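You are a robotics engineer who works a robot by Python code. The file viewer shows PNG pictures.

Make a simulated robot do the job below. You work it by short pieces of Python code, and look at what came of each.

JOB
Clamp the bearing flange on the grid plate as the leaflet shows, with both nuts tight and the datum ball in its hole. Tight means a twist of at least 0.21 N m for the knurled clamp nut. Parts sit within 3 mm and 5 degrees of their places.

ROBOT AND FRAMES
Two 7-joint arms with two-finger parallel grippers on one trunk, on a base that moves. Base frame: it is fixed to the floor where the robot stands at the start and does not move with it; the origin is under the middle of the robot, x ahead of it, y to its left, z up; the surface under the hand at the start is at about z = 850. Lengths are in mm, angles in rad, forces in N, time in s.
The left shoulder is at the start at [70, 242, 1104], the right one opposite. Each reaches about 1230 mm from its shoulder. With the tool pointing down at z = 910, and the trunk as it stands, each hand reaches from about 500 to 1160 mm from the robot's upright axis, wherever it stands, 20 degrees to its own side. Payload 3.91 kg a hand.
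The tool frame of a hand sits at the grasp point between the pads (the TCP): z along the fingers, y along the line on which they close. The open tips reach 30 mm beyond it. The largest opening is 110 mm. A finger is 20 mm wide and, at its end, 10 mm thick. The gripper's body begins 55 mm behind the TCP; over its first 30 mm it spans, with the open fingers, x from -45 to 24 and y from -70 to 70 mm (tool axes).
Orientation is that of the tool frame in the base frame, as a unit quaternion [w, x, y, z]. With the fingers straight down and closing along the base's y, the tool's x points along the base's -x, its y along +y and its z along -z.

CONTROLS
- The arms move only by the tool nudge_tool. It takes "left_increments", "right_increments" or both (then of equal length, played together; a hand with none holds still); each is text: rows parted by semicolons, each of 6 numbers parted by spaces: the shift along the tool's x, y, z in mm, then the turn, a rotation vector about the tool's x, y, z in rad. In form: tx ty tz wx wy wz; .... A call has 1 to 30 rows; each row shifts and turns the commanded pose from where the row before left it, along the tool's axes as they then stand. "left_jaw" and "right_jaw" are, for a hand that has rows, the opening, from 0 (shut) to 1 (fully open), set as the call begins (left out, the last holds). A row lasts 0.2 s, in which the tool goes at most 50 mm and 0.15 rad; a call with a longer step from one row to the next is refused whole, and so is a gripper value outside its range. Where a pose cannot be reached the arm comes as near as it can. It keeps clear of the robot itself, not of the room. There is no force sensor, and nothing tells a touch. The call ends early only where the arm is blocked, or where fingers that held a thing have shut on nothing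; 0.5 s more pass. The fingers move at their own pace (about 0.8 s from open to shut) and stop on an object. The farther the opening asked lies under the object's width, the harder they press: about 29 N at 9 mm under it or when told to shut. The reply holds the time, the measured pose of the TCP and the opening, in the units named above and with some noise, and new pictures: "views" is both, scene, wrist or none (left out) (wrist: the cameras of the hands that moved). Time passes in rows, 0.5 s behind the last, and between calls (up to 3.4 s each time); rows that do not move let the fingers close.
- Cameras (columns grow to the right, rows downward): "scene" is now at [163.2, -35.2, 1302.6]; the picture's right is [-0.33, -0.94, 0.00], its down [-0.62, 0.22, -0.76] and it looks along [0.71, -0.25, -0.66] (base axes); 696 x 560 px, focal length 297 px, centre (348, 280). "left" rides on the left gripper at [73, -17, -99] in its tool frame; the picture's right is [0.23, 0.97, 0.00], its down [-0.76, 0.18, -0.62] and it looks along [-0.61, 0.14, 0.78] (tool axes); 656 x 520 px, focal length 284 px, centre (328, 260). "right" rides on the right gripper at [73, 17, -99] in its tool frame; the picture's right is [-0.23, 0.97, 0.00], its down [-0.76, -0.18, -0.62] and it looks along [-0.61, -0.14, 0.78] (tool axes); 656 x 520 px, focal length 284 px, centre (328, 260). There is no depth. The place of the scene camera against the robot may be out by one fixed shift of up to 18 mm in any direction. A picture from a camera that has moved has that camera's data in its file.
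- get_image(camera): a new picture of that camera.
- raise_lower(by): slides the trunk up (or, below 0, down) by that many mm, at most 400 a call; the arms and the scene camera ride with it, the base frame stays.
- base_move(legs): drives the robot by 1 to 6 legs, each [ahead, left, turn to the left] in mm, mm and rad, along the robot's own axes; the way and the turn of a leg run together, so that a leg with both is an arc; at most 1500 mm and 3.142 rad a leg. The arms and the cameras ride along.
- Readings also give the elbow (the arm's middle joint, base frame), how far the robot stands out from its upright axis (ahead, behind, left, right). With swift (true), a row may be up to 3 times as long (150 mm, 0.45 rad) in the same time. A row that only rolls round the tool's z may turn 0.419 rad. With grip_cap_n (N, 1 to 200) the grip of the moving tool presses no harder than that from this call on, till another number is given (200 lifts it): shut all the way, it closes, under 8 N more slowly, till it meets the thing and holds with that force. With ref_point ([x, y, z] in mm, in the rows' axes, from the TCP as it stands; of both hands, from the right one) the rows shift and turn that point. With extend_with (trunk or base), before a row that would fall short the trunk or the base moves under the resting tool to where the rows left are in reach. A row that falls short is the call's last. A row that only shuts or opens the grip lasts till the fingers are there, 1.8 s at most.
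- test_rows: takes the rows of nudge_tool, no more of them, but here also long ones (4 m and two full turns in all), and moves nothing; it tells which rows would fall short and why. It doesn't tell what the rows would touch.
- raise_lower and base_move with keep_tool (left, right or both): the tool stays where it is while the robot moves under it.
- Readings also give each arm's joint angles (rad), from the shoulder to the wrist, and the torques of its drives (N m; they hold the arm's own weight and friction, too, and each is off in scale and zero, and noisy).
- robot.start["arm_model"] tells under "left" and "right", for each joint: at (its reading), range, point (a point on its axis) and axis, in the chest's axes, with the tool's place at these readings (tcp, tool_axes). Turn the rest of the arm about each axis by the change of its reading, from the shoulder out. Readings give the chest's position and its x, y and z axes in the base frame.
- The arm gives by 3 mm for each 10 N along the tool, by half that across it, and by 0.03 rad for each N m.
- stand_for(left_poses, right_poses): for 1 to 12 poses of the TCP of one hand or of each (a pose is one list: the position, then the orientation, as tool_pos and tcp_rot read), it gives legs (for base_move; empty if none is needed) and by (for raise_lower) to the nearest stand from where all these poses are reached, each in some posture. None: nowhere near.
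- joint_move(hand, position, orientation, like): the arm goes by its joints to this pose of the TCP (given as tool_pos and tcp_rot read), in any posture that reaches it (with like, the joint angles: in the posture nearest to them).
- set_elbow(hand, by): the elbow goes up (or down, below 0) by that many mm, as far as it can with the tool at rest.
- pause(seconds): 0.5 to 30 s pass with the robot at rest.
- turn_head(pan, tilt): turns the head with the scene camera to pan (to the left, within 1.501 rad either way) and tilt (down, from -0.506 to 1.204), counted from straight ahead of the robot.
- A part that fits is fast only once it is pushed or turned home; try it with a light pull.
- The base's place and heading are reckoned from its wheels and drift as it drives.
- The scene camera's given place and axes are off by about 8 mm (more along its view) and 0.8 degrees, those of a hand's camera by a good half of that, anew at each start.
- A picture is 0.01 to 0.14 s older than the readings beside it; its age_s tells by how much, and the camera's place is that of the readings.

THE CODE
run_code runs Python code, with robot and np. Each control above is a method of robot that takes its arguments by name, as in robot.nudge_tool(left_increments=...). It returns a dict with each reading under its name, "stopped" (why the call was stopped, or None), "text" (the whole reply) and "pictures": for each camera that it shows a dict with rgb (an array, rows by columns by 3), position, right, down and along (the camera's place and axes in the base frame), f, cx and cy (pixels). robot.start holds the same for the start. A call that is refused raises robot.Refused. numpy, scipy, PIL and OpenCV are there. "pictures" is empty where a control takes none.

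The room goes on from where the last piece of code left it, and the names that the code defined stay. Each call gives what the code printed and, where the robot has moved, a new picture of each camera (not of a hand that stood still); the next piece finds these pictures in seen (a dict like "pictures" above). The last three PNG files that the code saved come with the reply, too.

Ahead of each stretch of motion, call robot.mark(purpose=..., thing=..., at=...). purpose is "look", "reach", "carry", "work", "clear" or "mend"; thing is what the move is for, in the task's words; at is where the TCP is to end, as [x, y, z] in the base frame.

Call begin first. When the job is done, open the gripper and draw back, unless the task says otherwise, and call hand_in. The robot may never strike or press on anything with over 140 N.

Request:
begin()

```text
The code runs in /workdir/runs/start0.
t: 0.0
left_tool_pos: [789.7, 343.9, 1122.1]
left_tcp_rot: [-0.001, 0.0, 1.0, -0.001]
left_opening: 110.0
left_joint angles: [1.522, 0.887, -1.086, 1.691, 1.588, -2.014, 0.799]
left_joint torques: [43.99, 0.23, 15.86, -0.57, -0.16, -0.24, -0.03]
left_elbow: [438.5, 640.1, 1105.9]
right_tool_pos: [746.6, -280.8, 1205.5]
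right_tcp_rot: [0.0, 0.0, 1.0, 0.0]
right_opening: 110.2
right_joint angles: [1.738, 0.85, -1.218, 1.742, -1.372, 2.012, -2.185]
right_joint torques: [33.74, -4.14, 17.65, -0.93, -1.05, -0.4, -0.35]
right_elbow: [446.1, -625.4, 1179.9]
trunk travel left (down, up): [-549.0, 391.0]
robot x, y, heading: [0.2, 5.8, 0.003]
stands out: [857.0, 270.0, 738.0, 720.0]
chest position: [10.3, -0.9, 1104.0]
chest axes: [[1.0, 0.0, -0.0099], [0.0, 1.0, -0.0003], [0.0099, 0.0003, 1.0]]
head pan, tilt: [-0.34, 0.705]
at 0 s; pictures: scene, right, left
```

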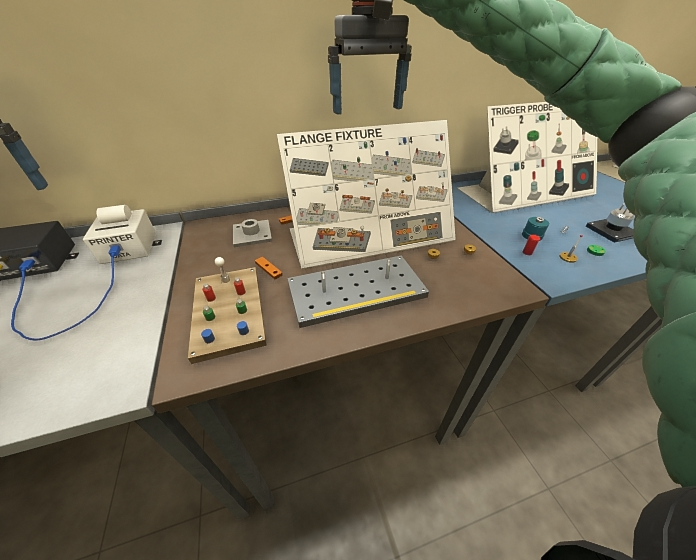

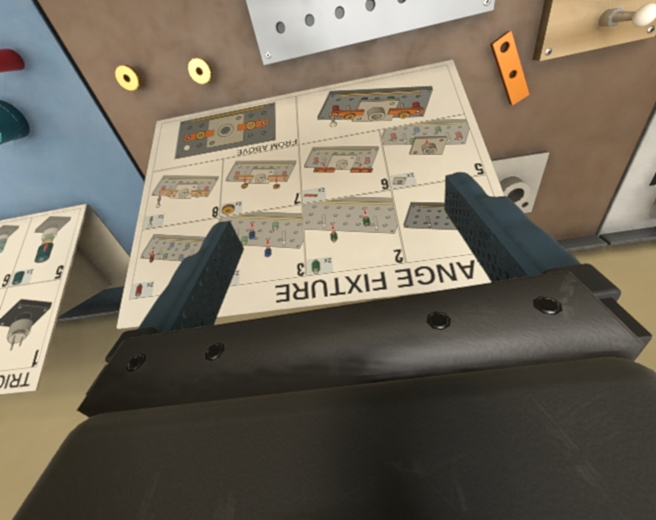

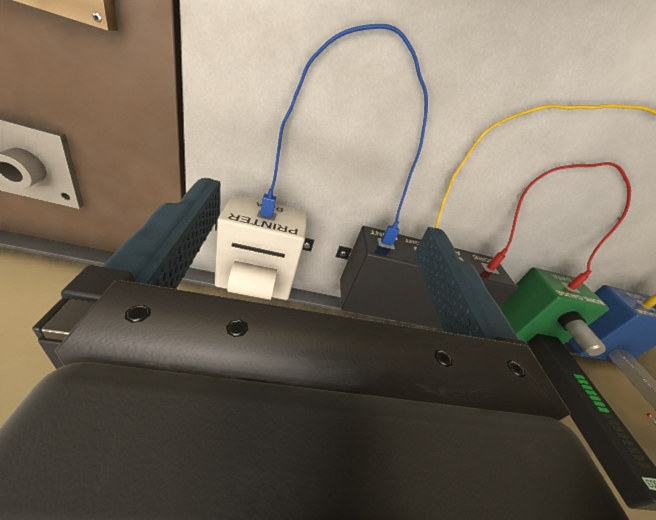

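```python
from PIL import Image
import os
print(os.getcwd())
print(robot.start.keys())
P=robot.start['pictures']
for k in P: print(k,{a:(b if a!='rgb' else b.shape) for a,b in P[k].items()})
def crop(p,box,s,name,rot=0):
    im=Image.fromarray(p['rgb'] if isinstance(p,dict) else p).crop(box)
    im=im.resize((int(im.width*s),int(im.height*s)),Image.LANCZOS)
    if rot: im=im.rotate(rot,expand=True)
    im.save(name)
crop(P['scene'],(270,110,470,280),6,'a.png')
crop(P['right'],(100,40,530,340),3.5,'b.png',180)
crop(P['scene'],(170,200,500,380),4.5,'c.png')
print(robot.start['arm_model'])
print(robot.start['text'])
```

```text
/workdir/runs/start0
dict_keys(['stopped', 'text', 't', 'left_tool_pos', 'left_tcp_rot', 'left_opening', 'left_joint angles', 'left_joint torques', 'left_elbow', 'right_tool_pos', 'right_tcp_rot', 'right_opening', 'right_joint angles', 'right_joint torques', 'right_elbow', 'trunk travel left (down, up)', 'robot x, y, heading', 'stands out', 'chest position', 'chest axes', 'head pan, tilt', 'pictures', 'arm_model'])
scene {'position': array([ 163.2,  -35.2, 1302.6]), 'right': array([-0.3342, -0.9425,  0.0036]), 'down': array([-0.6186,  0.2165, -0.7553]), 'along': array([ 0.7111, -0.2546, -0.6554]), 'f': 297.1, 'cx': 348.0, 'cy': 280.0, 'age_s': 0.023, 'rgb': (560, 696, 3)}
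right {'position': array([ 671.5, -263.3, 1304.7]), 'right': array([ 0.2263,  0.974 , -0.002 ]), 'down': array([ 0.762 , -0.1758,  0.6232]), 'along': array([ 0.6068, -0.1427, -0.782 ]), 'f': 284.5, 'cx': 328.0, 'cy': 260.0, 'age_s': 0.046, 'rgb': (520, 656, 3)}
left {'position': array([ 716.8,  326.8, 1221.7]), 'right': array([-2.274e-01,  9.738e-01, -4.000e-04]), 'down': array([0.763 , 0.1784, 0.6213]), 'along': array([ 0.6051,  0.1409, -0.7836]), 'f': 284.5, 'cx': 328.0, 'cy': 260.0, 'age_s': 0.05, 'rgb': (520, 656, 3)}
{'left': {'at': [1.52245, 0.88663, -1.08507, 1.69122, 1.58755, -2.01376, 0.79971], 'range': [[-1.15192, 2.96706], [-0.40143, 2.56563], [-2.56563, 2.56563], [0.03491, 2.51327], [-2.86234, 2.86234], [-2.00713, 2.00713], [-3.00197, 3.00197]], 'point': [[59.0, 155.6, 1.4], [59.0, 242.2, 1.4], [161.5, 367.9, -2.5], [426.7, 640.5, 4.7], [552.4, 563.0, 76.0], [763.4, 343.0, 225.3], [764.5, 343.1, 170.3]], 'axis': [[0.0, -1.0, -0.0003], [0.0384, -0.0003, 0.9993], [-0.6316, -0.7749, 0.0241], [0.3275, -0.2948, -0.8977], [-0.6217, 0.6482, -0.4397], [-0.7169, -0.6971, -0.014], [-0.0187, -0.0008, 0.9998]], 'slides': [False, False, False, False, False, False, False], 'tcp': [767.0, 343.2, 35.3], 'tool_axes': [[-0.9998, -0.0002, -0.0187], [-0.0002, 1.0, 0.0008], [0.0187, 0.0008, -0.9998]]}, 'right': {'at': [1.73817, 0.84998, -1.21859, 1.74219, -1.37113, 2.01306, -2.18585], 'range': [[-1.15192, 2.96706], [-0.40143, 2.56563], [-2.56563, 2.56563], [0.03491, 2.51327], [-2.86234, 2.86234], [-2.00713, 2.00713], [-3.00197, 3.00197]], 'point': [[59.0, -156.2, 1.3], [59.0, -242.8, 1.3], [164.4, -364.7, 20.1], [433.8, -626.1, 81.4], [543.6, -531.8, 158.4], [717.8, -281.1, 306.9], [718.9, -281.1, 251.9]], 'axis': [[0.0, -1.0, -0.0003], [0.1764, 0.0003, -0.9843], [0.6496, -0.7513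, 0.1162], [-0.4207, -0.2279, 0.8781], [0.5133, 0.7383, 0.4375], [-0.8166, 0.577, -0.0156], [0.0189, -0.0003, -0.9998]], 'slides': [False, False, False, False, False, False, False], 'tcp': [721.4, -281.2, 117.0], 'tool_axes': [[-0.9998, 0.0, -0.0189], [0.0, 1.0, -0.0003], [0.0189, -0.0003, -0.9998]]}}
t: 0.0
left_tool_pos: [789.7, 343.9, 1122.1]
left_tcp_rot: [-0.001, 0.0, 1.0, -0.001]
left_opening: 110.0
left_joint angles: [1.522, 0.887, -1.086, 1.691, 1.588, -2.014, 0.799]
left_joint torques: [43.99, 0.23, 15.86, -0.57, -0.16, -0.24, -0.03]
left_elbow: [438.5, 640.1, 1105.9]
right_tool_pos: [746.6, -280.8, 1205.5]
right_tcp_rot: [0.0, 0.0, 1.0, 0.0]
right_opening: 110.2
right_joint angles: [1.738, 0.85, -1.218, 1.742, -1.372, 2.012, -2.185]
right_joint torques: [33.74, -4.14, 17.65, -0.93, -1.05, -0.4, -0.35]
right_elbow: [446.1, -625.4, 1179.9]
trunk travel left (down, up): [-549.0, 391.0]
robot x, y, heading: [0.2, 5.8, 0.003]
stands out: [857.0, 270.0, 738.0, 720.0]
chest position: [10.3, -0.9, 1104.0]
chest axes: [[1.0, 0.0, -0.0099], [0.0, 1.0, -0.0003], [0.0099, 0.0003, 1.0]]
head pan, tilt: [-0.34, 0.705]
at 0 s; pictures: a.png, b.png, c.png
```

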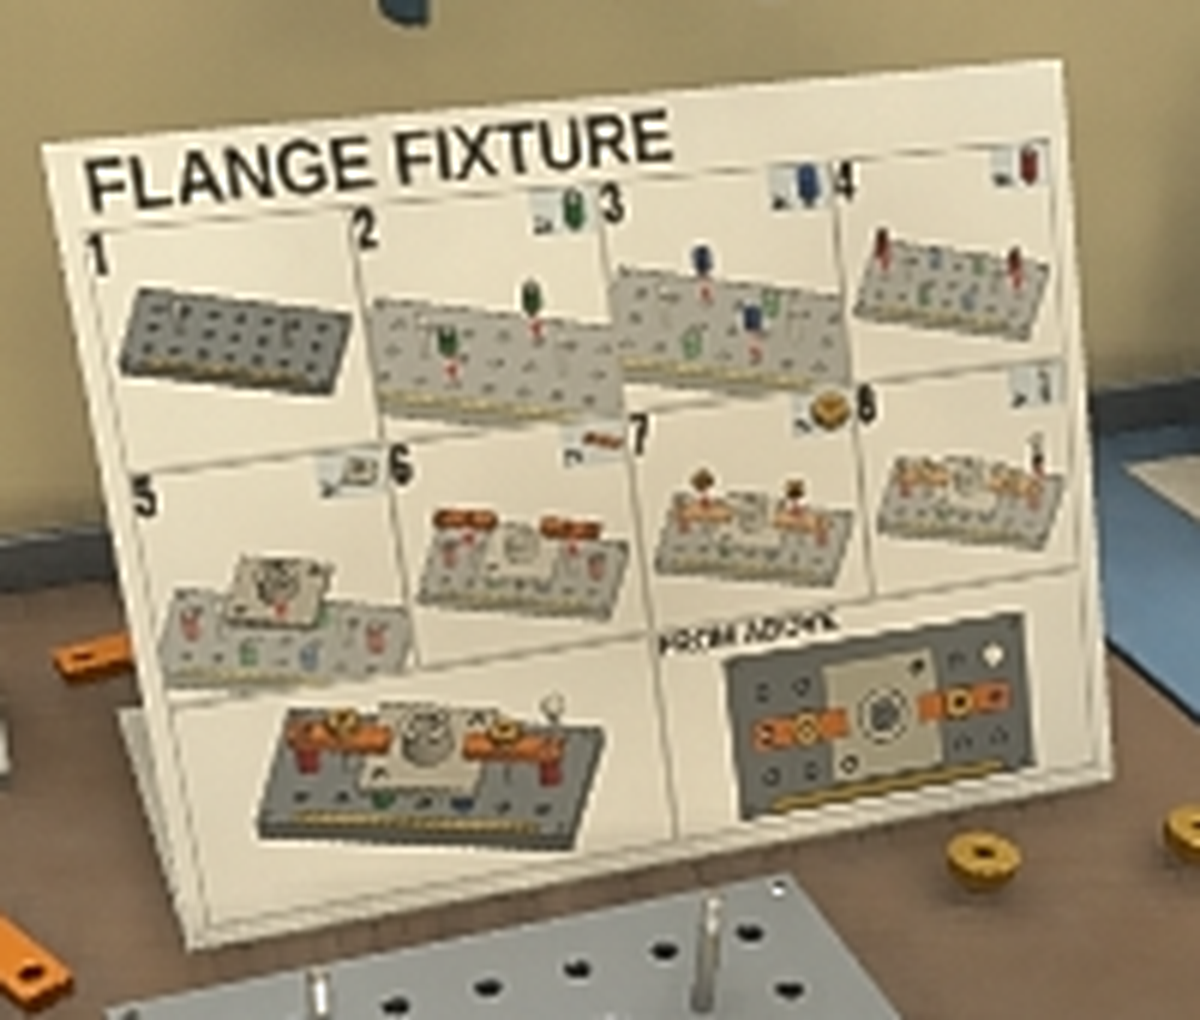

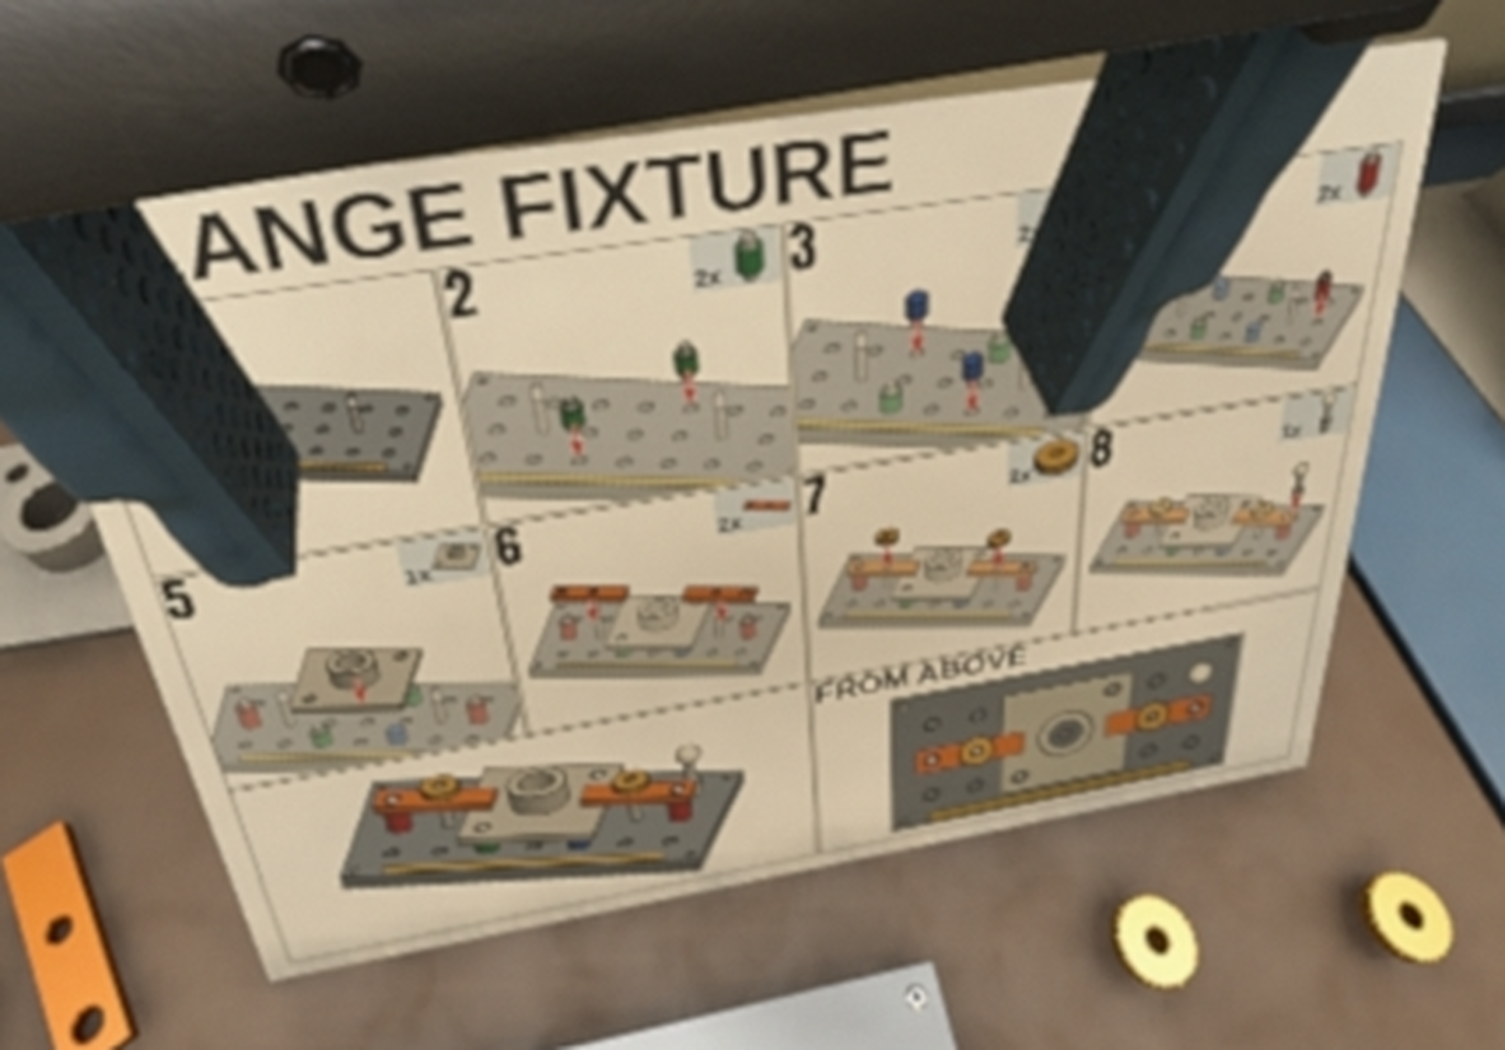

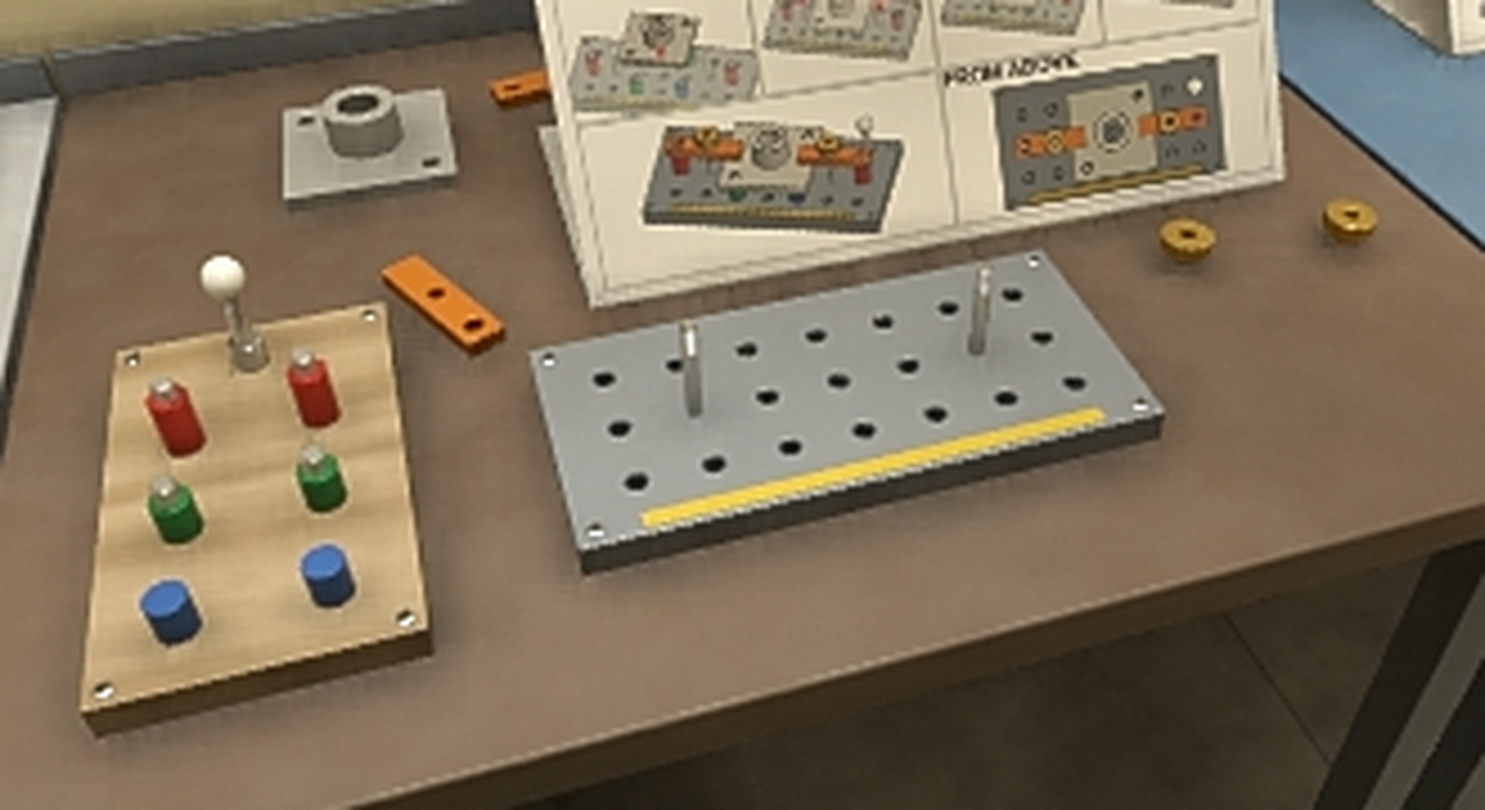

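```python
import cv2, time
from scipy.spatial.transform import Rotation as Rot
def grab(cam,n=4):
    ps=[robot.get_image(camera=cam)['pictures'][cam] for _ in range(n)]
    p=dict(ps[0])
    p['rgb']=np.mean([q['rgb'].astype(float) for q in ps],0).round().astype(np.uint8)
    for k in ['position','right','down','along']: p[k]=np.mean([q[k] for q in ps],0)
    return p
def ray(p,u,v):
    d=p['along']+p['right']*(u-p['cx'])/p['f']+p['down']*(v-p['cy'])/p['f']
    return d/np.linalg.norm(d)
def bp(p,u,v,z):
    d=ray(p,u,v); return p['position']+d*(z-p['position'][2])/d[2]
def proj(p,X):
    d=np.asarray(X,float)-p['position']
    return np.stack([p['cx']+p['f']*(d@p['right'])/(d@p['along']),p['cy']+p['f']*(d@p['down'])/(d@p['along'])],-1)
def tri(obs):
    A=np.zeros((3,3));b=np.zeros(3)
    for p,u,v in obs:
        d=ray(p,u,v);M=np.eye(3)-np.outer(d,d);A+=M;b+=M@p['position']
    X=np.linalg.solve(A,b)
    return X,[np.round(proj(p,X)-[u,v],1) for p,u,v in obs]
np.set_printoptions(precision=2,suppress=True,linewidth=160)
r=robot.get_image(camera='scene'); print(r.keys(), r['text'])
S0=grab('scene',8);R0=grab('right',8);L0=grab('left',4)
crop(S0,(170,200,340,380),8,'a.png')
crop(S0,(280,230,490,340),7,'b.png')
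crop(R0,(0,0,656,260),2.4,'c.png')
```

```text
dict_keys(['stopped', 'text', 'taken', 'pictures']) taken
at 0 s; pictures: a.png, b.png, c.png
```

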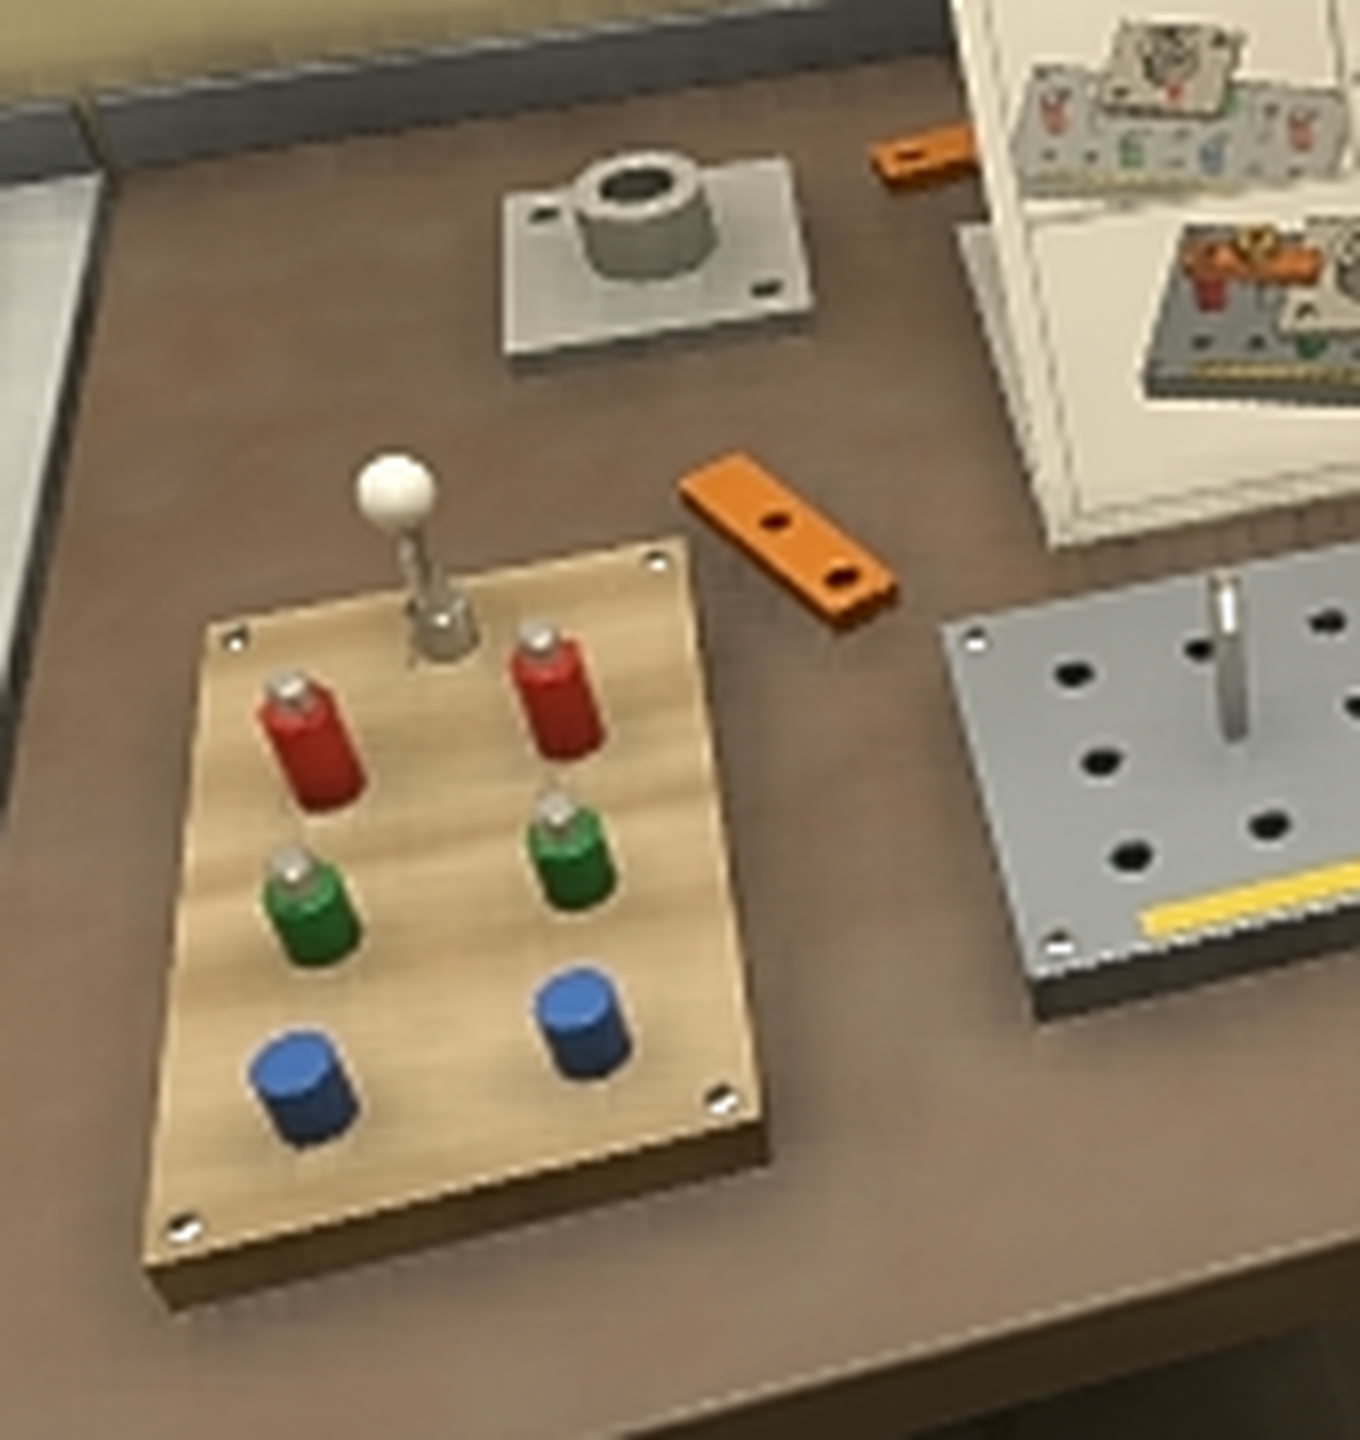

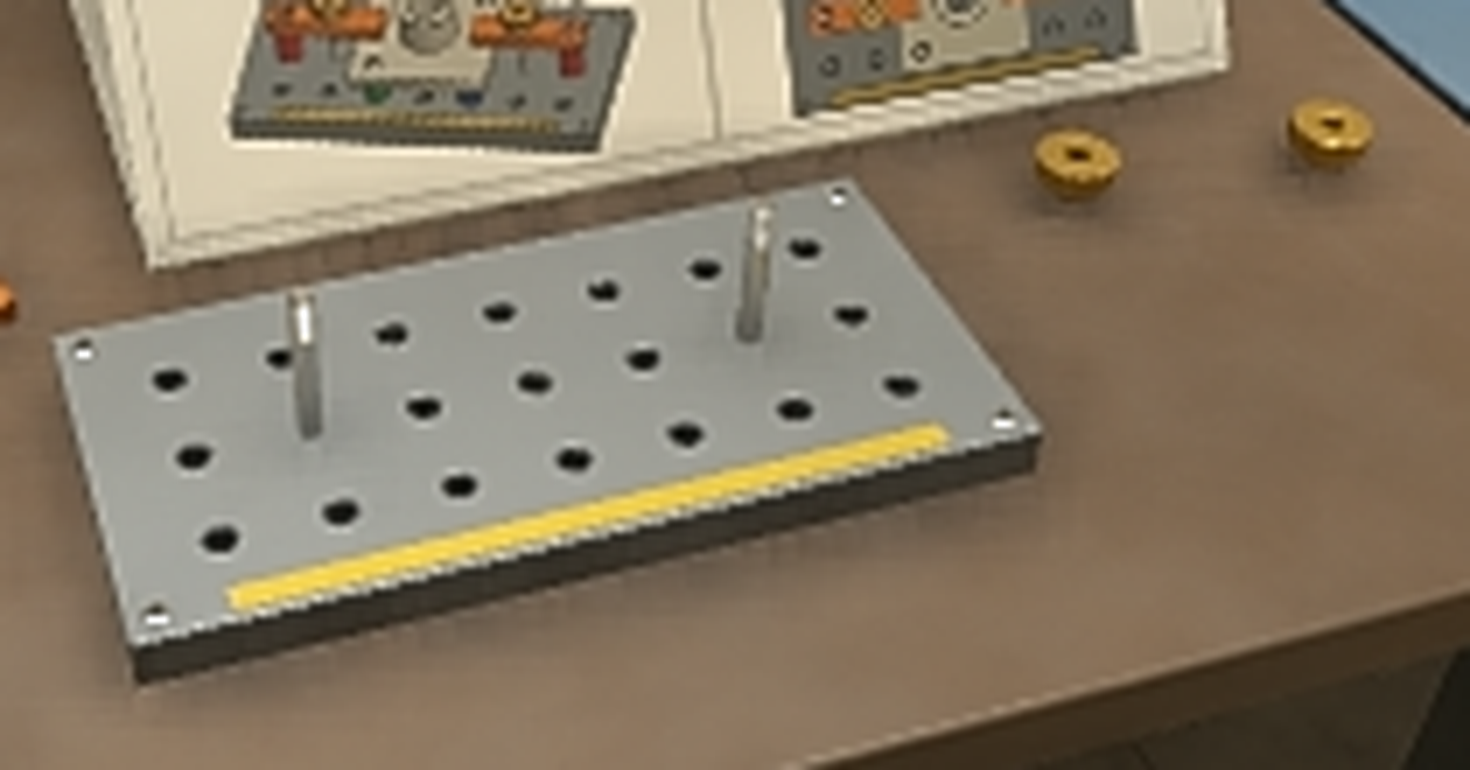

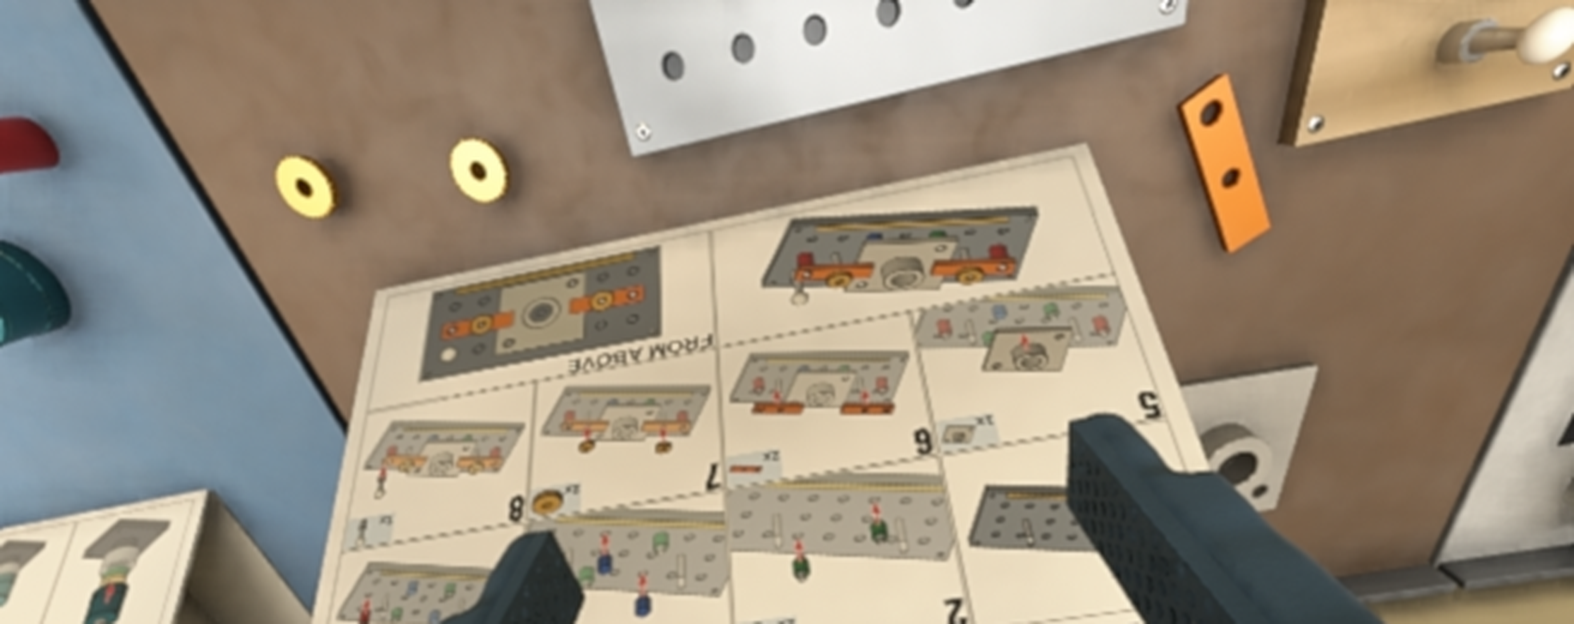

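```python
def A(x,y): return (170+x/8,200+y/8)
def B(x,y): return (280+x/7,230+y/7)
def C(x,y): return (x/2.4,y/2.4)
# pixel convention: continuous coords (pixel edges at integers)
pairs={'screwFR':(B(838,196),C(643,131)),'screwFL':(B(84,350),C(1167,4)),'hole_far7':(B(805,248),C(672,66)),'hole_far6':(B(706,269),C(743,48)),'hole_far5':(B(603,290),C(815,30)),
'nut1':(B(1078,155),C(478,171)),'nut2':(B(1332,123),C(304,187)),'strap h1':(A(842,577),C(1211,112)),'strap h2':(A(775,521),C(1231,177)),'ball':(A(396,492),C(1548,35)),'trayscrew':(A(656,560),C(1316,124)),
'leafBL':(B(150,268),C(1087,143)),'leafBR':(B(1228,70),C(377,292)),'flange bore':(A(637,184),C(1238,465)),'flange c':(A(503,354),C(1316,366)),
'leafTR':((270+1062/6,110+58/6),(530-1445/3.5,340-40/3.5))}
for k,(a,b) in pairs.items():
    X,e=tri([(S0,*a),(R0,*b)]);print(k,X,e)
for k,(a,z) in {'blueL':(A(297,1068),890),'blueR':(A(578,1000),890),'greenL':(A(300,890),890),'greenR':(A(563,835),890),'redL':(A(297,713),900),'redR':(A(545,660),900),'strap2 hole':(A(912,155),858),'leaf back':(A(958,232),850),'table front':(A(640,1438),850),'table front2':(B(1468,590),850),'table back':(A(110,175),850),'table back2':(A(950,55),850),'stud1':(B(311,432),868),'stud2':(B(750,336),868),'h near1':(B(220,539),868),'h near7':(B(901,386),868),'h far1':(B(169,380),868),'h far7':(B(805,248),868)}.items():
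    print(k,bp(S0,*a,z))
```

```text
screwFR [ 672.6  -346.49  867.01] [array([-2. ,  0.1]), array([-4. , -0.9])]
screwFL [683.5  -84.01 863.9 ] [array([-1.4, -0.5]), array([-2.9, -0.6])]
hole_far7 [ 651.06 -323.2   866.08] [array([-2.1,  0.1]), array([-4.1, -1. ])]
hole_far6 [ 652.41 -287.01  865.88] [array([-2.1, -0. ]), array([-4.1, -1.1])]
hole_far5 [ 654.05 -250.84  865.61] [array([-2. , -0.1]), array([-3.8, -1. ])]
nut1 [ 668.91 -440.91  863.79] [array([-2.2,  0.4]), array([-4.5, -0.8])]
nut2 [ 653.89 -538.26  864.27] [array([-2.3,  0.8]), array([-5.3, -0.7])]
strap h1 [733.23 -53.58 856.62] [array([-1.2, -0.5]), array([-2.4, -0.5])]
strap h2 [765.97 -38.81 857.28] [array([-1.1, -0.5]), array([-2.2, -0.5])]
ball [729.69  54.51 917.87] [array([-0.9, -0.5]), array([-2.3, -0.3])]
trayscrew [749.85  -3.26 864.02] [array([-1.1, -0.5]), array([-2.5, -0.5])]
leafBL [ 732.64 -115.38  852.34] [array([-1.4, -0.5]), array([-2.7, -0.7])]
leafBR [ 711.52 -537.3   852.2 ] [array([-2. ,  0.6]), array([-4.3, -0.3])]
flange bore [931.31 -20.99 886.01] [array([-0.6, -0.3]), array([-1.1, -0.4])]
flange c [887.86  33.08 856.02] [array([-0.7, -0.4]), array([-1.4, -0.4])]
leafTR [ 859.3  -542.11 1116.11] [array([-1.7,  1.3]), array([-5.1,  1.9])]
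blueL [557.62  85.12 890.  ]
blueR [557.22  25.62 890.  ]
greenL [613.63  84.61 890.  ]
greenR [611.82  24.84 890.  ]
redL [666.56  82.54 900.  ]
redR [666.83  22.95 900.  ]
strap2 hole [ 968.46 -119.99  858.  ]
leaf back [ 922.17 -127.17  850.  ]
table front [468.35  28.94 850.  ]
table front2 [ 456.63 -450.13  850.  ]
table back [1066.3   163.82  850.  ]
table back2 [1058.36 -150.63  850.  ]
stud1 [ 615.4 -143.8  868. ]
stud2 [ 612.11 -289.49  868.  ]
h near1 [ 580.73 -106.53  868.  ]
h near7 [ 574.6  -323.83  868.  ]
h far1 [ 652.99 -108.42  868.  ]
h far7 [ 647.6  -326.66  868.  ]
at 0 s; pictures: none, as the robot has not moved
```

```python
np.set_printoptions(precision=4,suppress=True,linewidth=160)
for cam in ['left','right','scene']:
    for i in range(4):
        r=robot.get_image(camera=cam);p=r['pictures'][cam]
        print(cam,p['position'],p['right'],p['down'],p['along'],p['f'],p['age_s'])
print(r['taken'])
print([m for m in dir(robot) if not m.startswith('_')])
for k in ['left_tool_pos','left_tcp_rot','right_tool_pos','right_tcp_rot']: print(k,robot.start[k])
# rectify leaflet
src=np.float32([[277,133.8],[447,119.7],[455.4,240],[301.4,268.3]])-0.5
dst=np.float32([[0,0],[1400,0],[1400,1000],[0,1000]])
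H=cv2.getPerspectiveTransform(src,dst)
Image.fromarray(cv2.warpPerspective(S0['rgb'],H,(1400,1000),flags=cv2.INTER_CUBIC)).save('a.png')
crop(R0,(160,80,480,200),5,'b.png',180)
crop(R0,(130,170,450,300),5,'c.png',180)
```

```text
left [ 716.8  326.8 1221.7] [-0.2274  0.9738 -0.0004] [0.763  0.1784 0.6213] [ 0.6051  0.1409 -0.7836] 284.5 0.05
left [ 716.8  326.8 1221.7] [-0.2274  0.9738 -0.0004] [0.763  0.1784 0.6213] [ 0.6051  0.1409 -0.7836] 284.5 0.05
left [ 716.8  326.8 1221.7] [-0.2274  0.9738 -0.0004] [0.763  0.1784 0.6213] [ 0.6051  0.1409 -0.7836] 284.5 0.05
left [ 716.8  326.8 1221.7] [-0.2274  0.9738 -0.0004] [0.763  0.1784 0.6213] [ 0.6051  0.1409 -0.7836] 284.5 0.05
right [ 671.5 -263.3 1304.7] [ 0.2263  0.974  -0.002 ] [ 0.762  -0.1758  0.6232] [ 0.6068 -0.1427 -0.782 ] 284.5 0.046
right [ 671.5 -263.3 1304.7] [ 0.2263  0.974  -0.002 ] [ 0.762  -0.1758  0.6232] [ 0.6068 -0.1427 -0.782 ] 284.5 0.046
right [ 671.5 -263.3 1304.7] [ 0.2263  0.974  -0.002 ] [ 0.762  -0.1758  0.6232] [ 0.6068 -0.1427 -0.782 ] 284.5 0.046
right [ 671.5 -263.3 1304.7] [ 0.2263  0.974  -0.002 ] [ 0.762  -0.1758  0.6232] [ 0.6068 -0.1427 -0.782 ] 284.5 0.046
scene [ 163.2  -35.2 1302.6] [-0.3342 -0.9425  0.0036] [-0.6186  0.2165 -0.7553] [ 0.7111 -0.2546 -0.6554] 297.1 0.023
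scene [ 163.2  -35.2 1302.6] [-0.3342 -0.9425  0.0036] [-0.6186  0.2165 -0.7553] [ 0.7111 -0.2546 -0.6554] 297.1 0.023
scene [ 163.2  -35.2 1302.6] [-0.3342 -0.9425  0.0036] [-0.6186  0.2165 -0.7553] [ 0.7111 -0.2546 -0.6554] 297.1 0.023
scene [ 163.2  -35.2 1302.6] [-0.3342 -0.9425  0.0036] [-0.6186  0.2165 -0.7553] [ 0.7111 -0.2546 -0.6554] 297.1 0.023

['Refused', 'start']
left_tool_pos [789.7, 343.9, 1122.1]
left_tcp_rot [-0.001, 0.0, 1.0, -0.001]
right_tool_pos [746.6, -280.8, 1205.5]
right_tcp_rot [0.0, 0.0, 1.0, 0.0]
at 0 s; pictures: a.png, b.png, c.png
```

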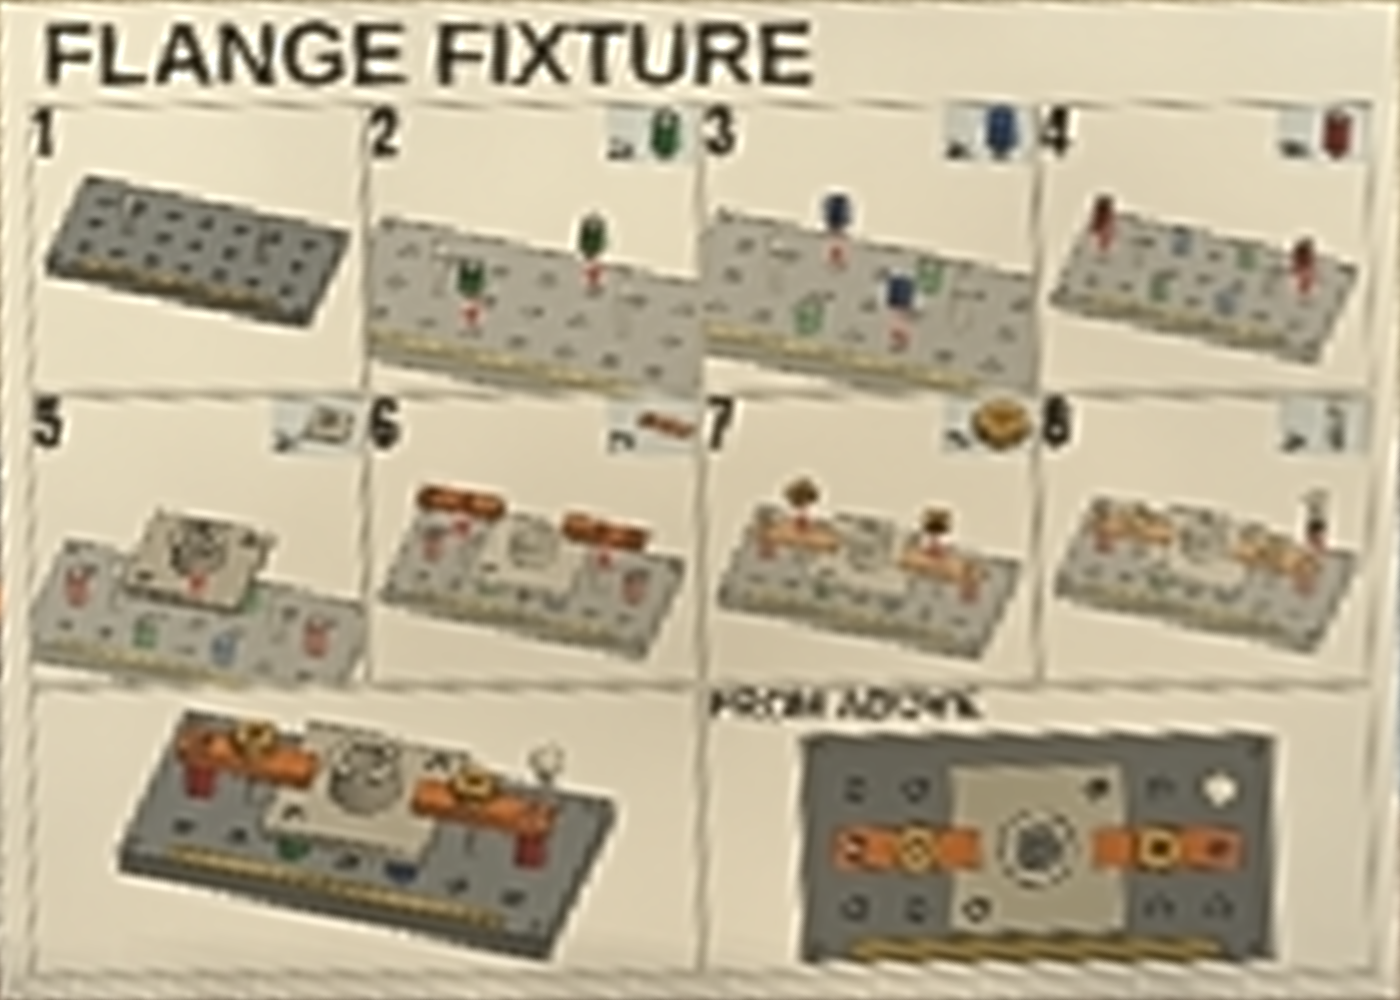

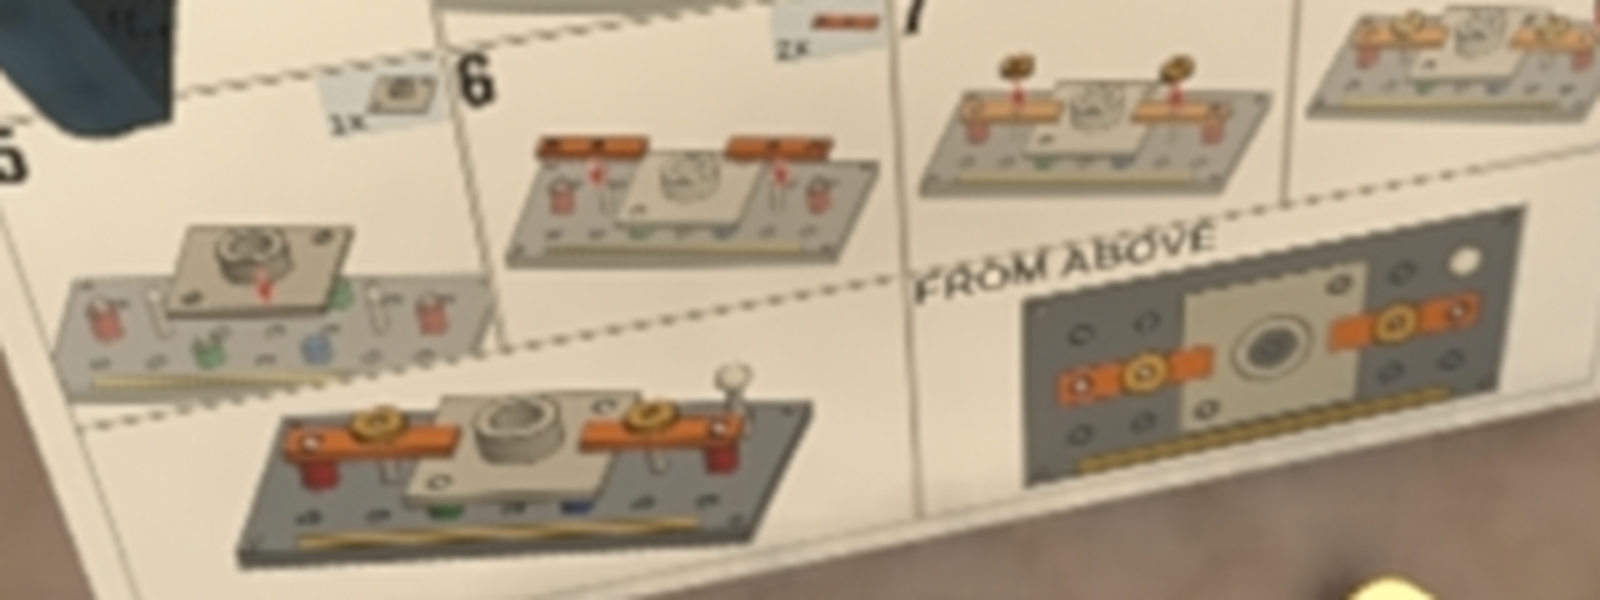

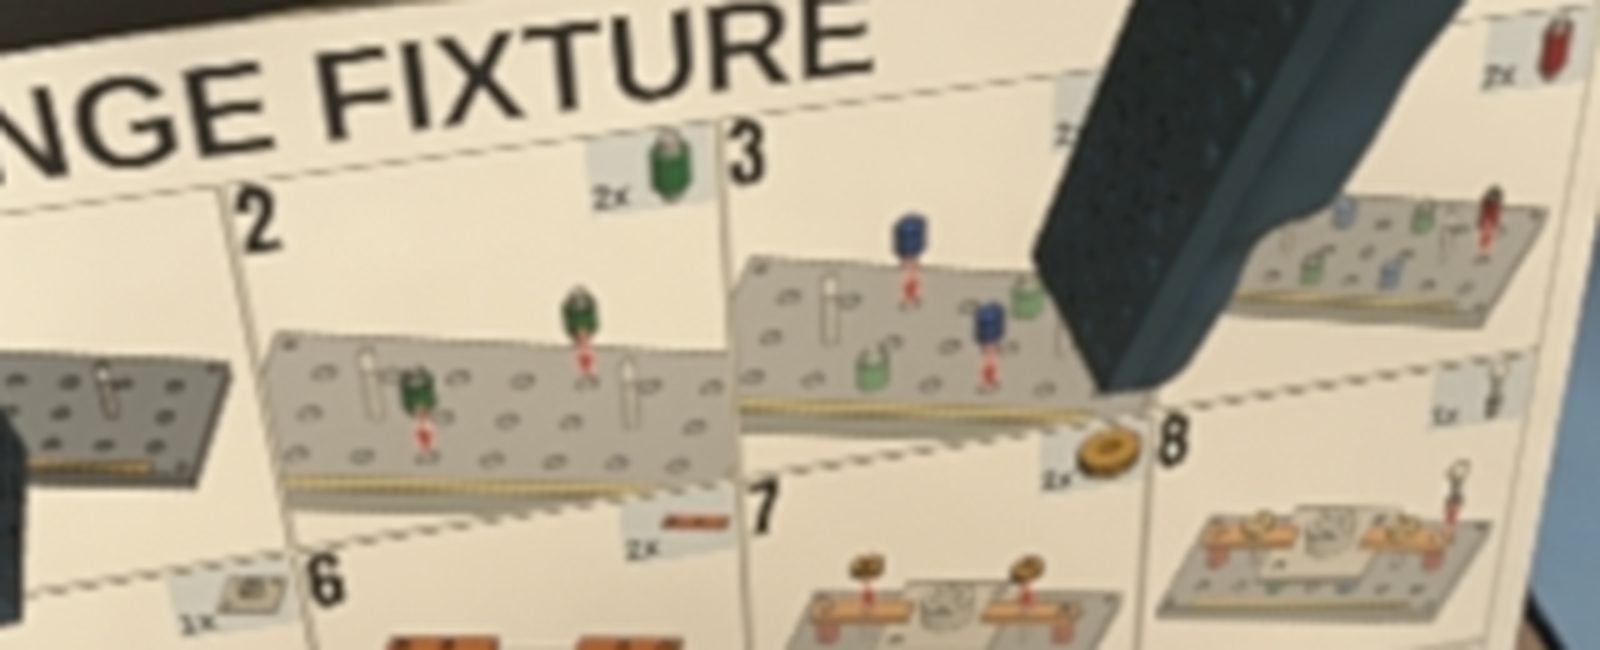

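```python
np.set_printoptions(precision=2,suppress=True,linewidth=170)
from scipy.interpolate import PchipInterpolator
from scipy.optimize import least_squares
RD=np.diag([-1.,1,-1])
def Ry(yaw_deg): return Rot.from_euler('z',yaw_deg,degrees=True).as_matrix()@RD
def q2R(q): return Rot.from_quat([q[1],q[2],q[3],q[0]]).as_matrix()
def R2q(R):
    q=Rot.from_matrix(R).as_quat(); return [q[3],q[0],q[1],q[2]]
CMD={h:[np.array(robot.start[h+'_tool_pos'],float),RD.copy()] for h in ['left','right']}
LOG=[]; LAST=robot.start
def dense(h,wps,blend=25):
    # polyline through (pos,R) waypoints with rounded corners; returns dense samples
    P=[CMD[h][0]]+[np.array(w[0],float) for w in wps]; Rs=[CMD[h][1]]
    for w in wps: Rs.append(Rs[-1] if (len(w)<2 or w[1] is None) else (Ry(w[1]) if np.isscalar(w[1]) else w[1]))
    rv=[Rot.from_matrix(Rs[i+1]@Rs[i].T).as_rotvec() for i in range(len(wps))]
    L=[max(np.linalg.norm(P[i+1]-P[i]),np.linalg.norm(rv[i])*333,1e-6) for i in range(len(wps))]
    cs=np.r_[0,np.cumsum(L)]
    def lin(s):
        i=min(max(np.searchsorted(cs,s,'right')-1,0),len(L)-1);t=(s-cs[i])/L[i]
        return P[i]+(P[i+1]-P[i])*t,Rot.from_rotvec(rv[i]*t).as_matrix()@Rs[i]
    def f(s):
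        p,R=lin(s)
        for i in range(1,len(L)):
            b=min(blend,L[i-1]/2,L[i]/2)
            if abs(s-cs[i])<b:
                t=(s-cs[i]+b)/(2*b);p=(1-t)**2*lin(cs[i]-b)[0]+2*t*(1-t)*P[i]+t*t*lin(cs[i]+b)[0]
        return p,R
    return f,cs[-1]
def prof(n):
    w=np.array([min(1,(i+1)/2.5,(n-i)/3.0) for i in range(n)]); return np.cumsum(w)/w.sum(),w.max()/w.sum()
def nrows(L,step):
    n=1
    while prof(n)[1]*L>step: n+=1
    return n
def mkrows(h,poses):
    p0,R0=CMD[h];rows=[]
    for p,R in poses:
        row=np.r_[np.round(R0.T@(p-p0),3),np.round(Rot.from_matrix(R0.T@R).as_rotvec(),5)]
        rows.append(row);p0=p0+R0@row[:3];R0=R0@Rot.from_rotvec(row[3:]).as_matrix()
    return '; '.join(' '.join('%g'%(x+0.0) for x in r) for r in rows),[p0,R0]
def report(r,hs):
    for h in hs:
        p=np.array(r[h+'_tool_pos']);R=q2R(r[h+'_tcp_rot'])
        print('t',r['t'],h,'pos',p,'err',p-CMD[h][0],'rot err mrad',1000*Rot.from_matrix(R@CMD[h][1].T).as_rotvec(),'open',r[h+'_opening'],'stopped',r['stopped'])
        print('   q',r[h+'_joint angles'],'tau',r[h+'_joint torques'],'elbow',r[h+'_elbow'],'chest',r['chest position'])
def move(left=None,right=None,step=45,blend=25,views='wrist',test=False,pre=0,post=0,tag='',quiet=False,**kw):
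    W={h:w for h,w in (('left',left),('right',right)) if w is not None}
    F={h:dense(h,w,blend) for h,w in W.items()}
    n=max(nrows(F[h][1],step) for h in F);s=prof(n)[0]
    s=np.r_[np.zeros(pre),s,np.ones(post)]
    args={};new={}
    for h in F: args[h+'_increments'],new[h]=mkrows(h,[F[h][0](x*F[h][1]) for x in s])
    if test:
        r=robot.test_rows(**args);print(len(s),r['text']);return r
    return play(args,new,views,tag,quiet,**kw)
def play(args,new,views,tag,quiet=False,**kw):
    global LAST
    if views: kw['views']=views
    r=robot.nudge_tool(**args,**kw)
    CMD.update(new);LAST=r
    LOG.append(dict(r=r,tag=tag,cmd={h:[CMD[h][0].copy(),CMD[h][1].copy()] for h in CMD}))
    if not quiet or r['stopped']: print('#',len(LOG)-1,tag);report(r,new)
    if r['stopped']: print(r['text']); raise RuntimeError('stopped')
    return r
LOG.append(dict(r=robot.start,tag='start',cmd={h:[CMD[h][0].copy(),CMD[h][1].copy()] for h in CMD}))
t=move(left=[([630,50,1070],-45)],right=[([620,-480,1110],0)],test=True)
print(t.keys())
```

```text
10 every row is in reach
dict_keys(['stopped', 'text', 'every row is in reach', 'pictures'])
at 0 s; pictures: scene
```

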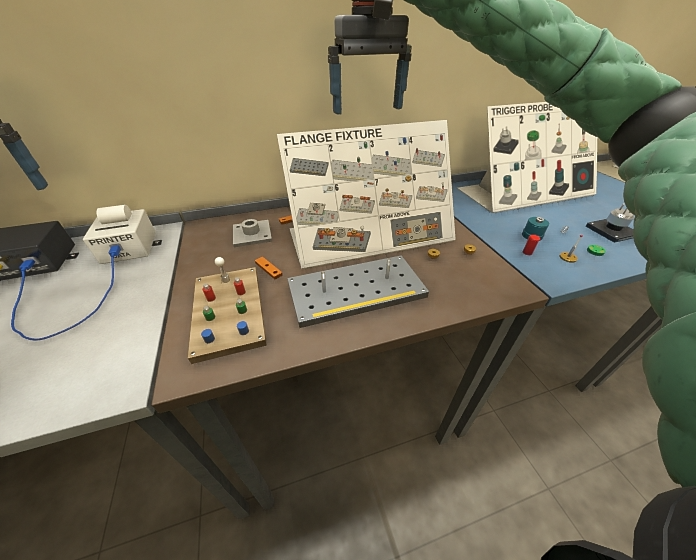

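```python
robot.mark(purpose='reach',thing='first green locating pin',at=[612,25,900])
r=move(left=[([635,85,1040],-55)],right=[([620,-480,1110],0)],left_jaw=0.33,right_jaw=0.45,views='both',tag='way to green1')
for c in r['pictures']: print(c,{a:b for a,b in r['pictures'][c].items() if a!='rgb'})
```

```text
# 1 way to green1
t 3.1 left pos [ 634.    85.1 1042. ] err [-1.   0.1  2. ] rot err mrad [-1.77  0.92 -0.46] open 36.3 stopped None
   q [1.63, 0.702, -1.365, 2.084, 1.726, -1.758, 0.44] tau [43.67, -0.94, 15.33, -4.41, -0.12, -0.38, 0.19] elbow [501.7, 563.9, 1136.8] chest [10.4, -2.5, 1103.2]
t 3.1 right pos [ 618.  -481.6 1110.2] err [-2.  -1.6  0.2] rot err mrad [-2.  0.  0.] open 49.8 stopped None
   q [1.873, 1.335, -1.503, 2.007, -1.354, 1.864, -2.436] tau [18.83, -12.35, 17.48, -2.18, -1.12, -0.46, -0.09] elbow [224.7, -761.7, 1152.5] chest [10.4, -2.5, 1103.2]
scene {'position': array([ 160.9,  -38.5, 1302.4]), 'right': array([-0.33, -0.94,  0.  ]), 'down': array([-0.62,  0.22, -0.76]), 'along': array([ 0.71, -0.25, -0.65]), 'f': 297.1, 'cx': 348.0, 'cy': 280.0, 'age_s': 0.044}
right {'position': array([ 545. , -465.7, 1210.8]), 'right': array([ 0.23,  0.97, -0.  ]), 'down': array([ 0.76, -0.17,  0.62]), 'along': array([ 0.6 , -0.14, -0.78]), 'f': 284.5, 'cx': 328.0, 'cy': 260.0, 'age_s': 0.033}
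left {'position': array([ 577.1,  135.7, 1141.4]), 'right': array([0.67, 0.74, 0.  ]), 'down': array([ 0.58, -0.52,  0.62]), 'along': array([ 0.46, -0.42, -0.78]), 'f': 284.5, 'cx': 328.0, 'cy': 260.0, 'age_s': 0.037}
at 3 s; pictures: scene, right, left
```

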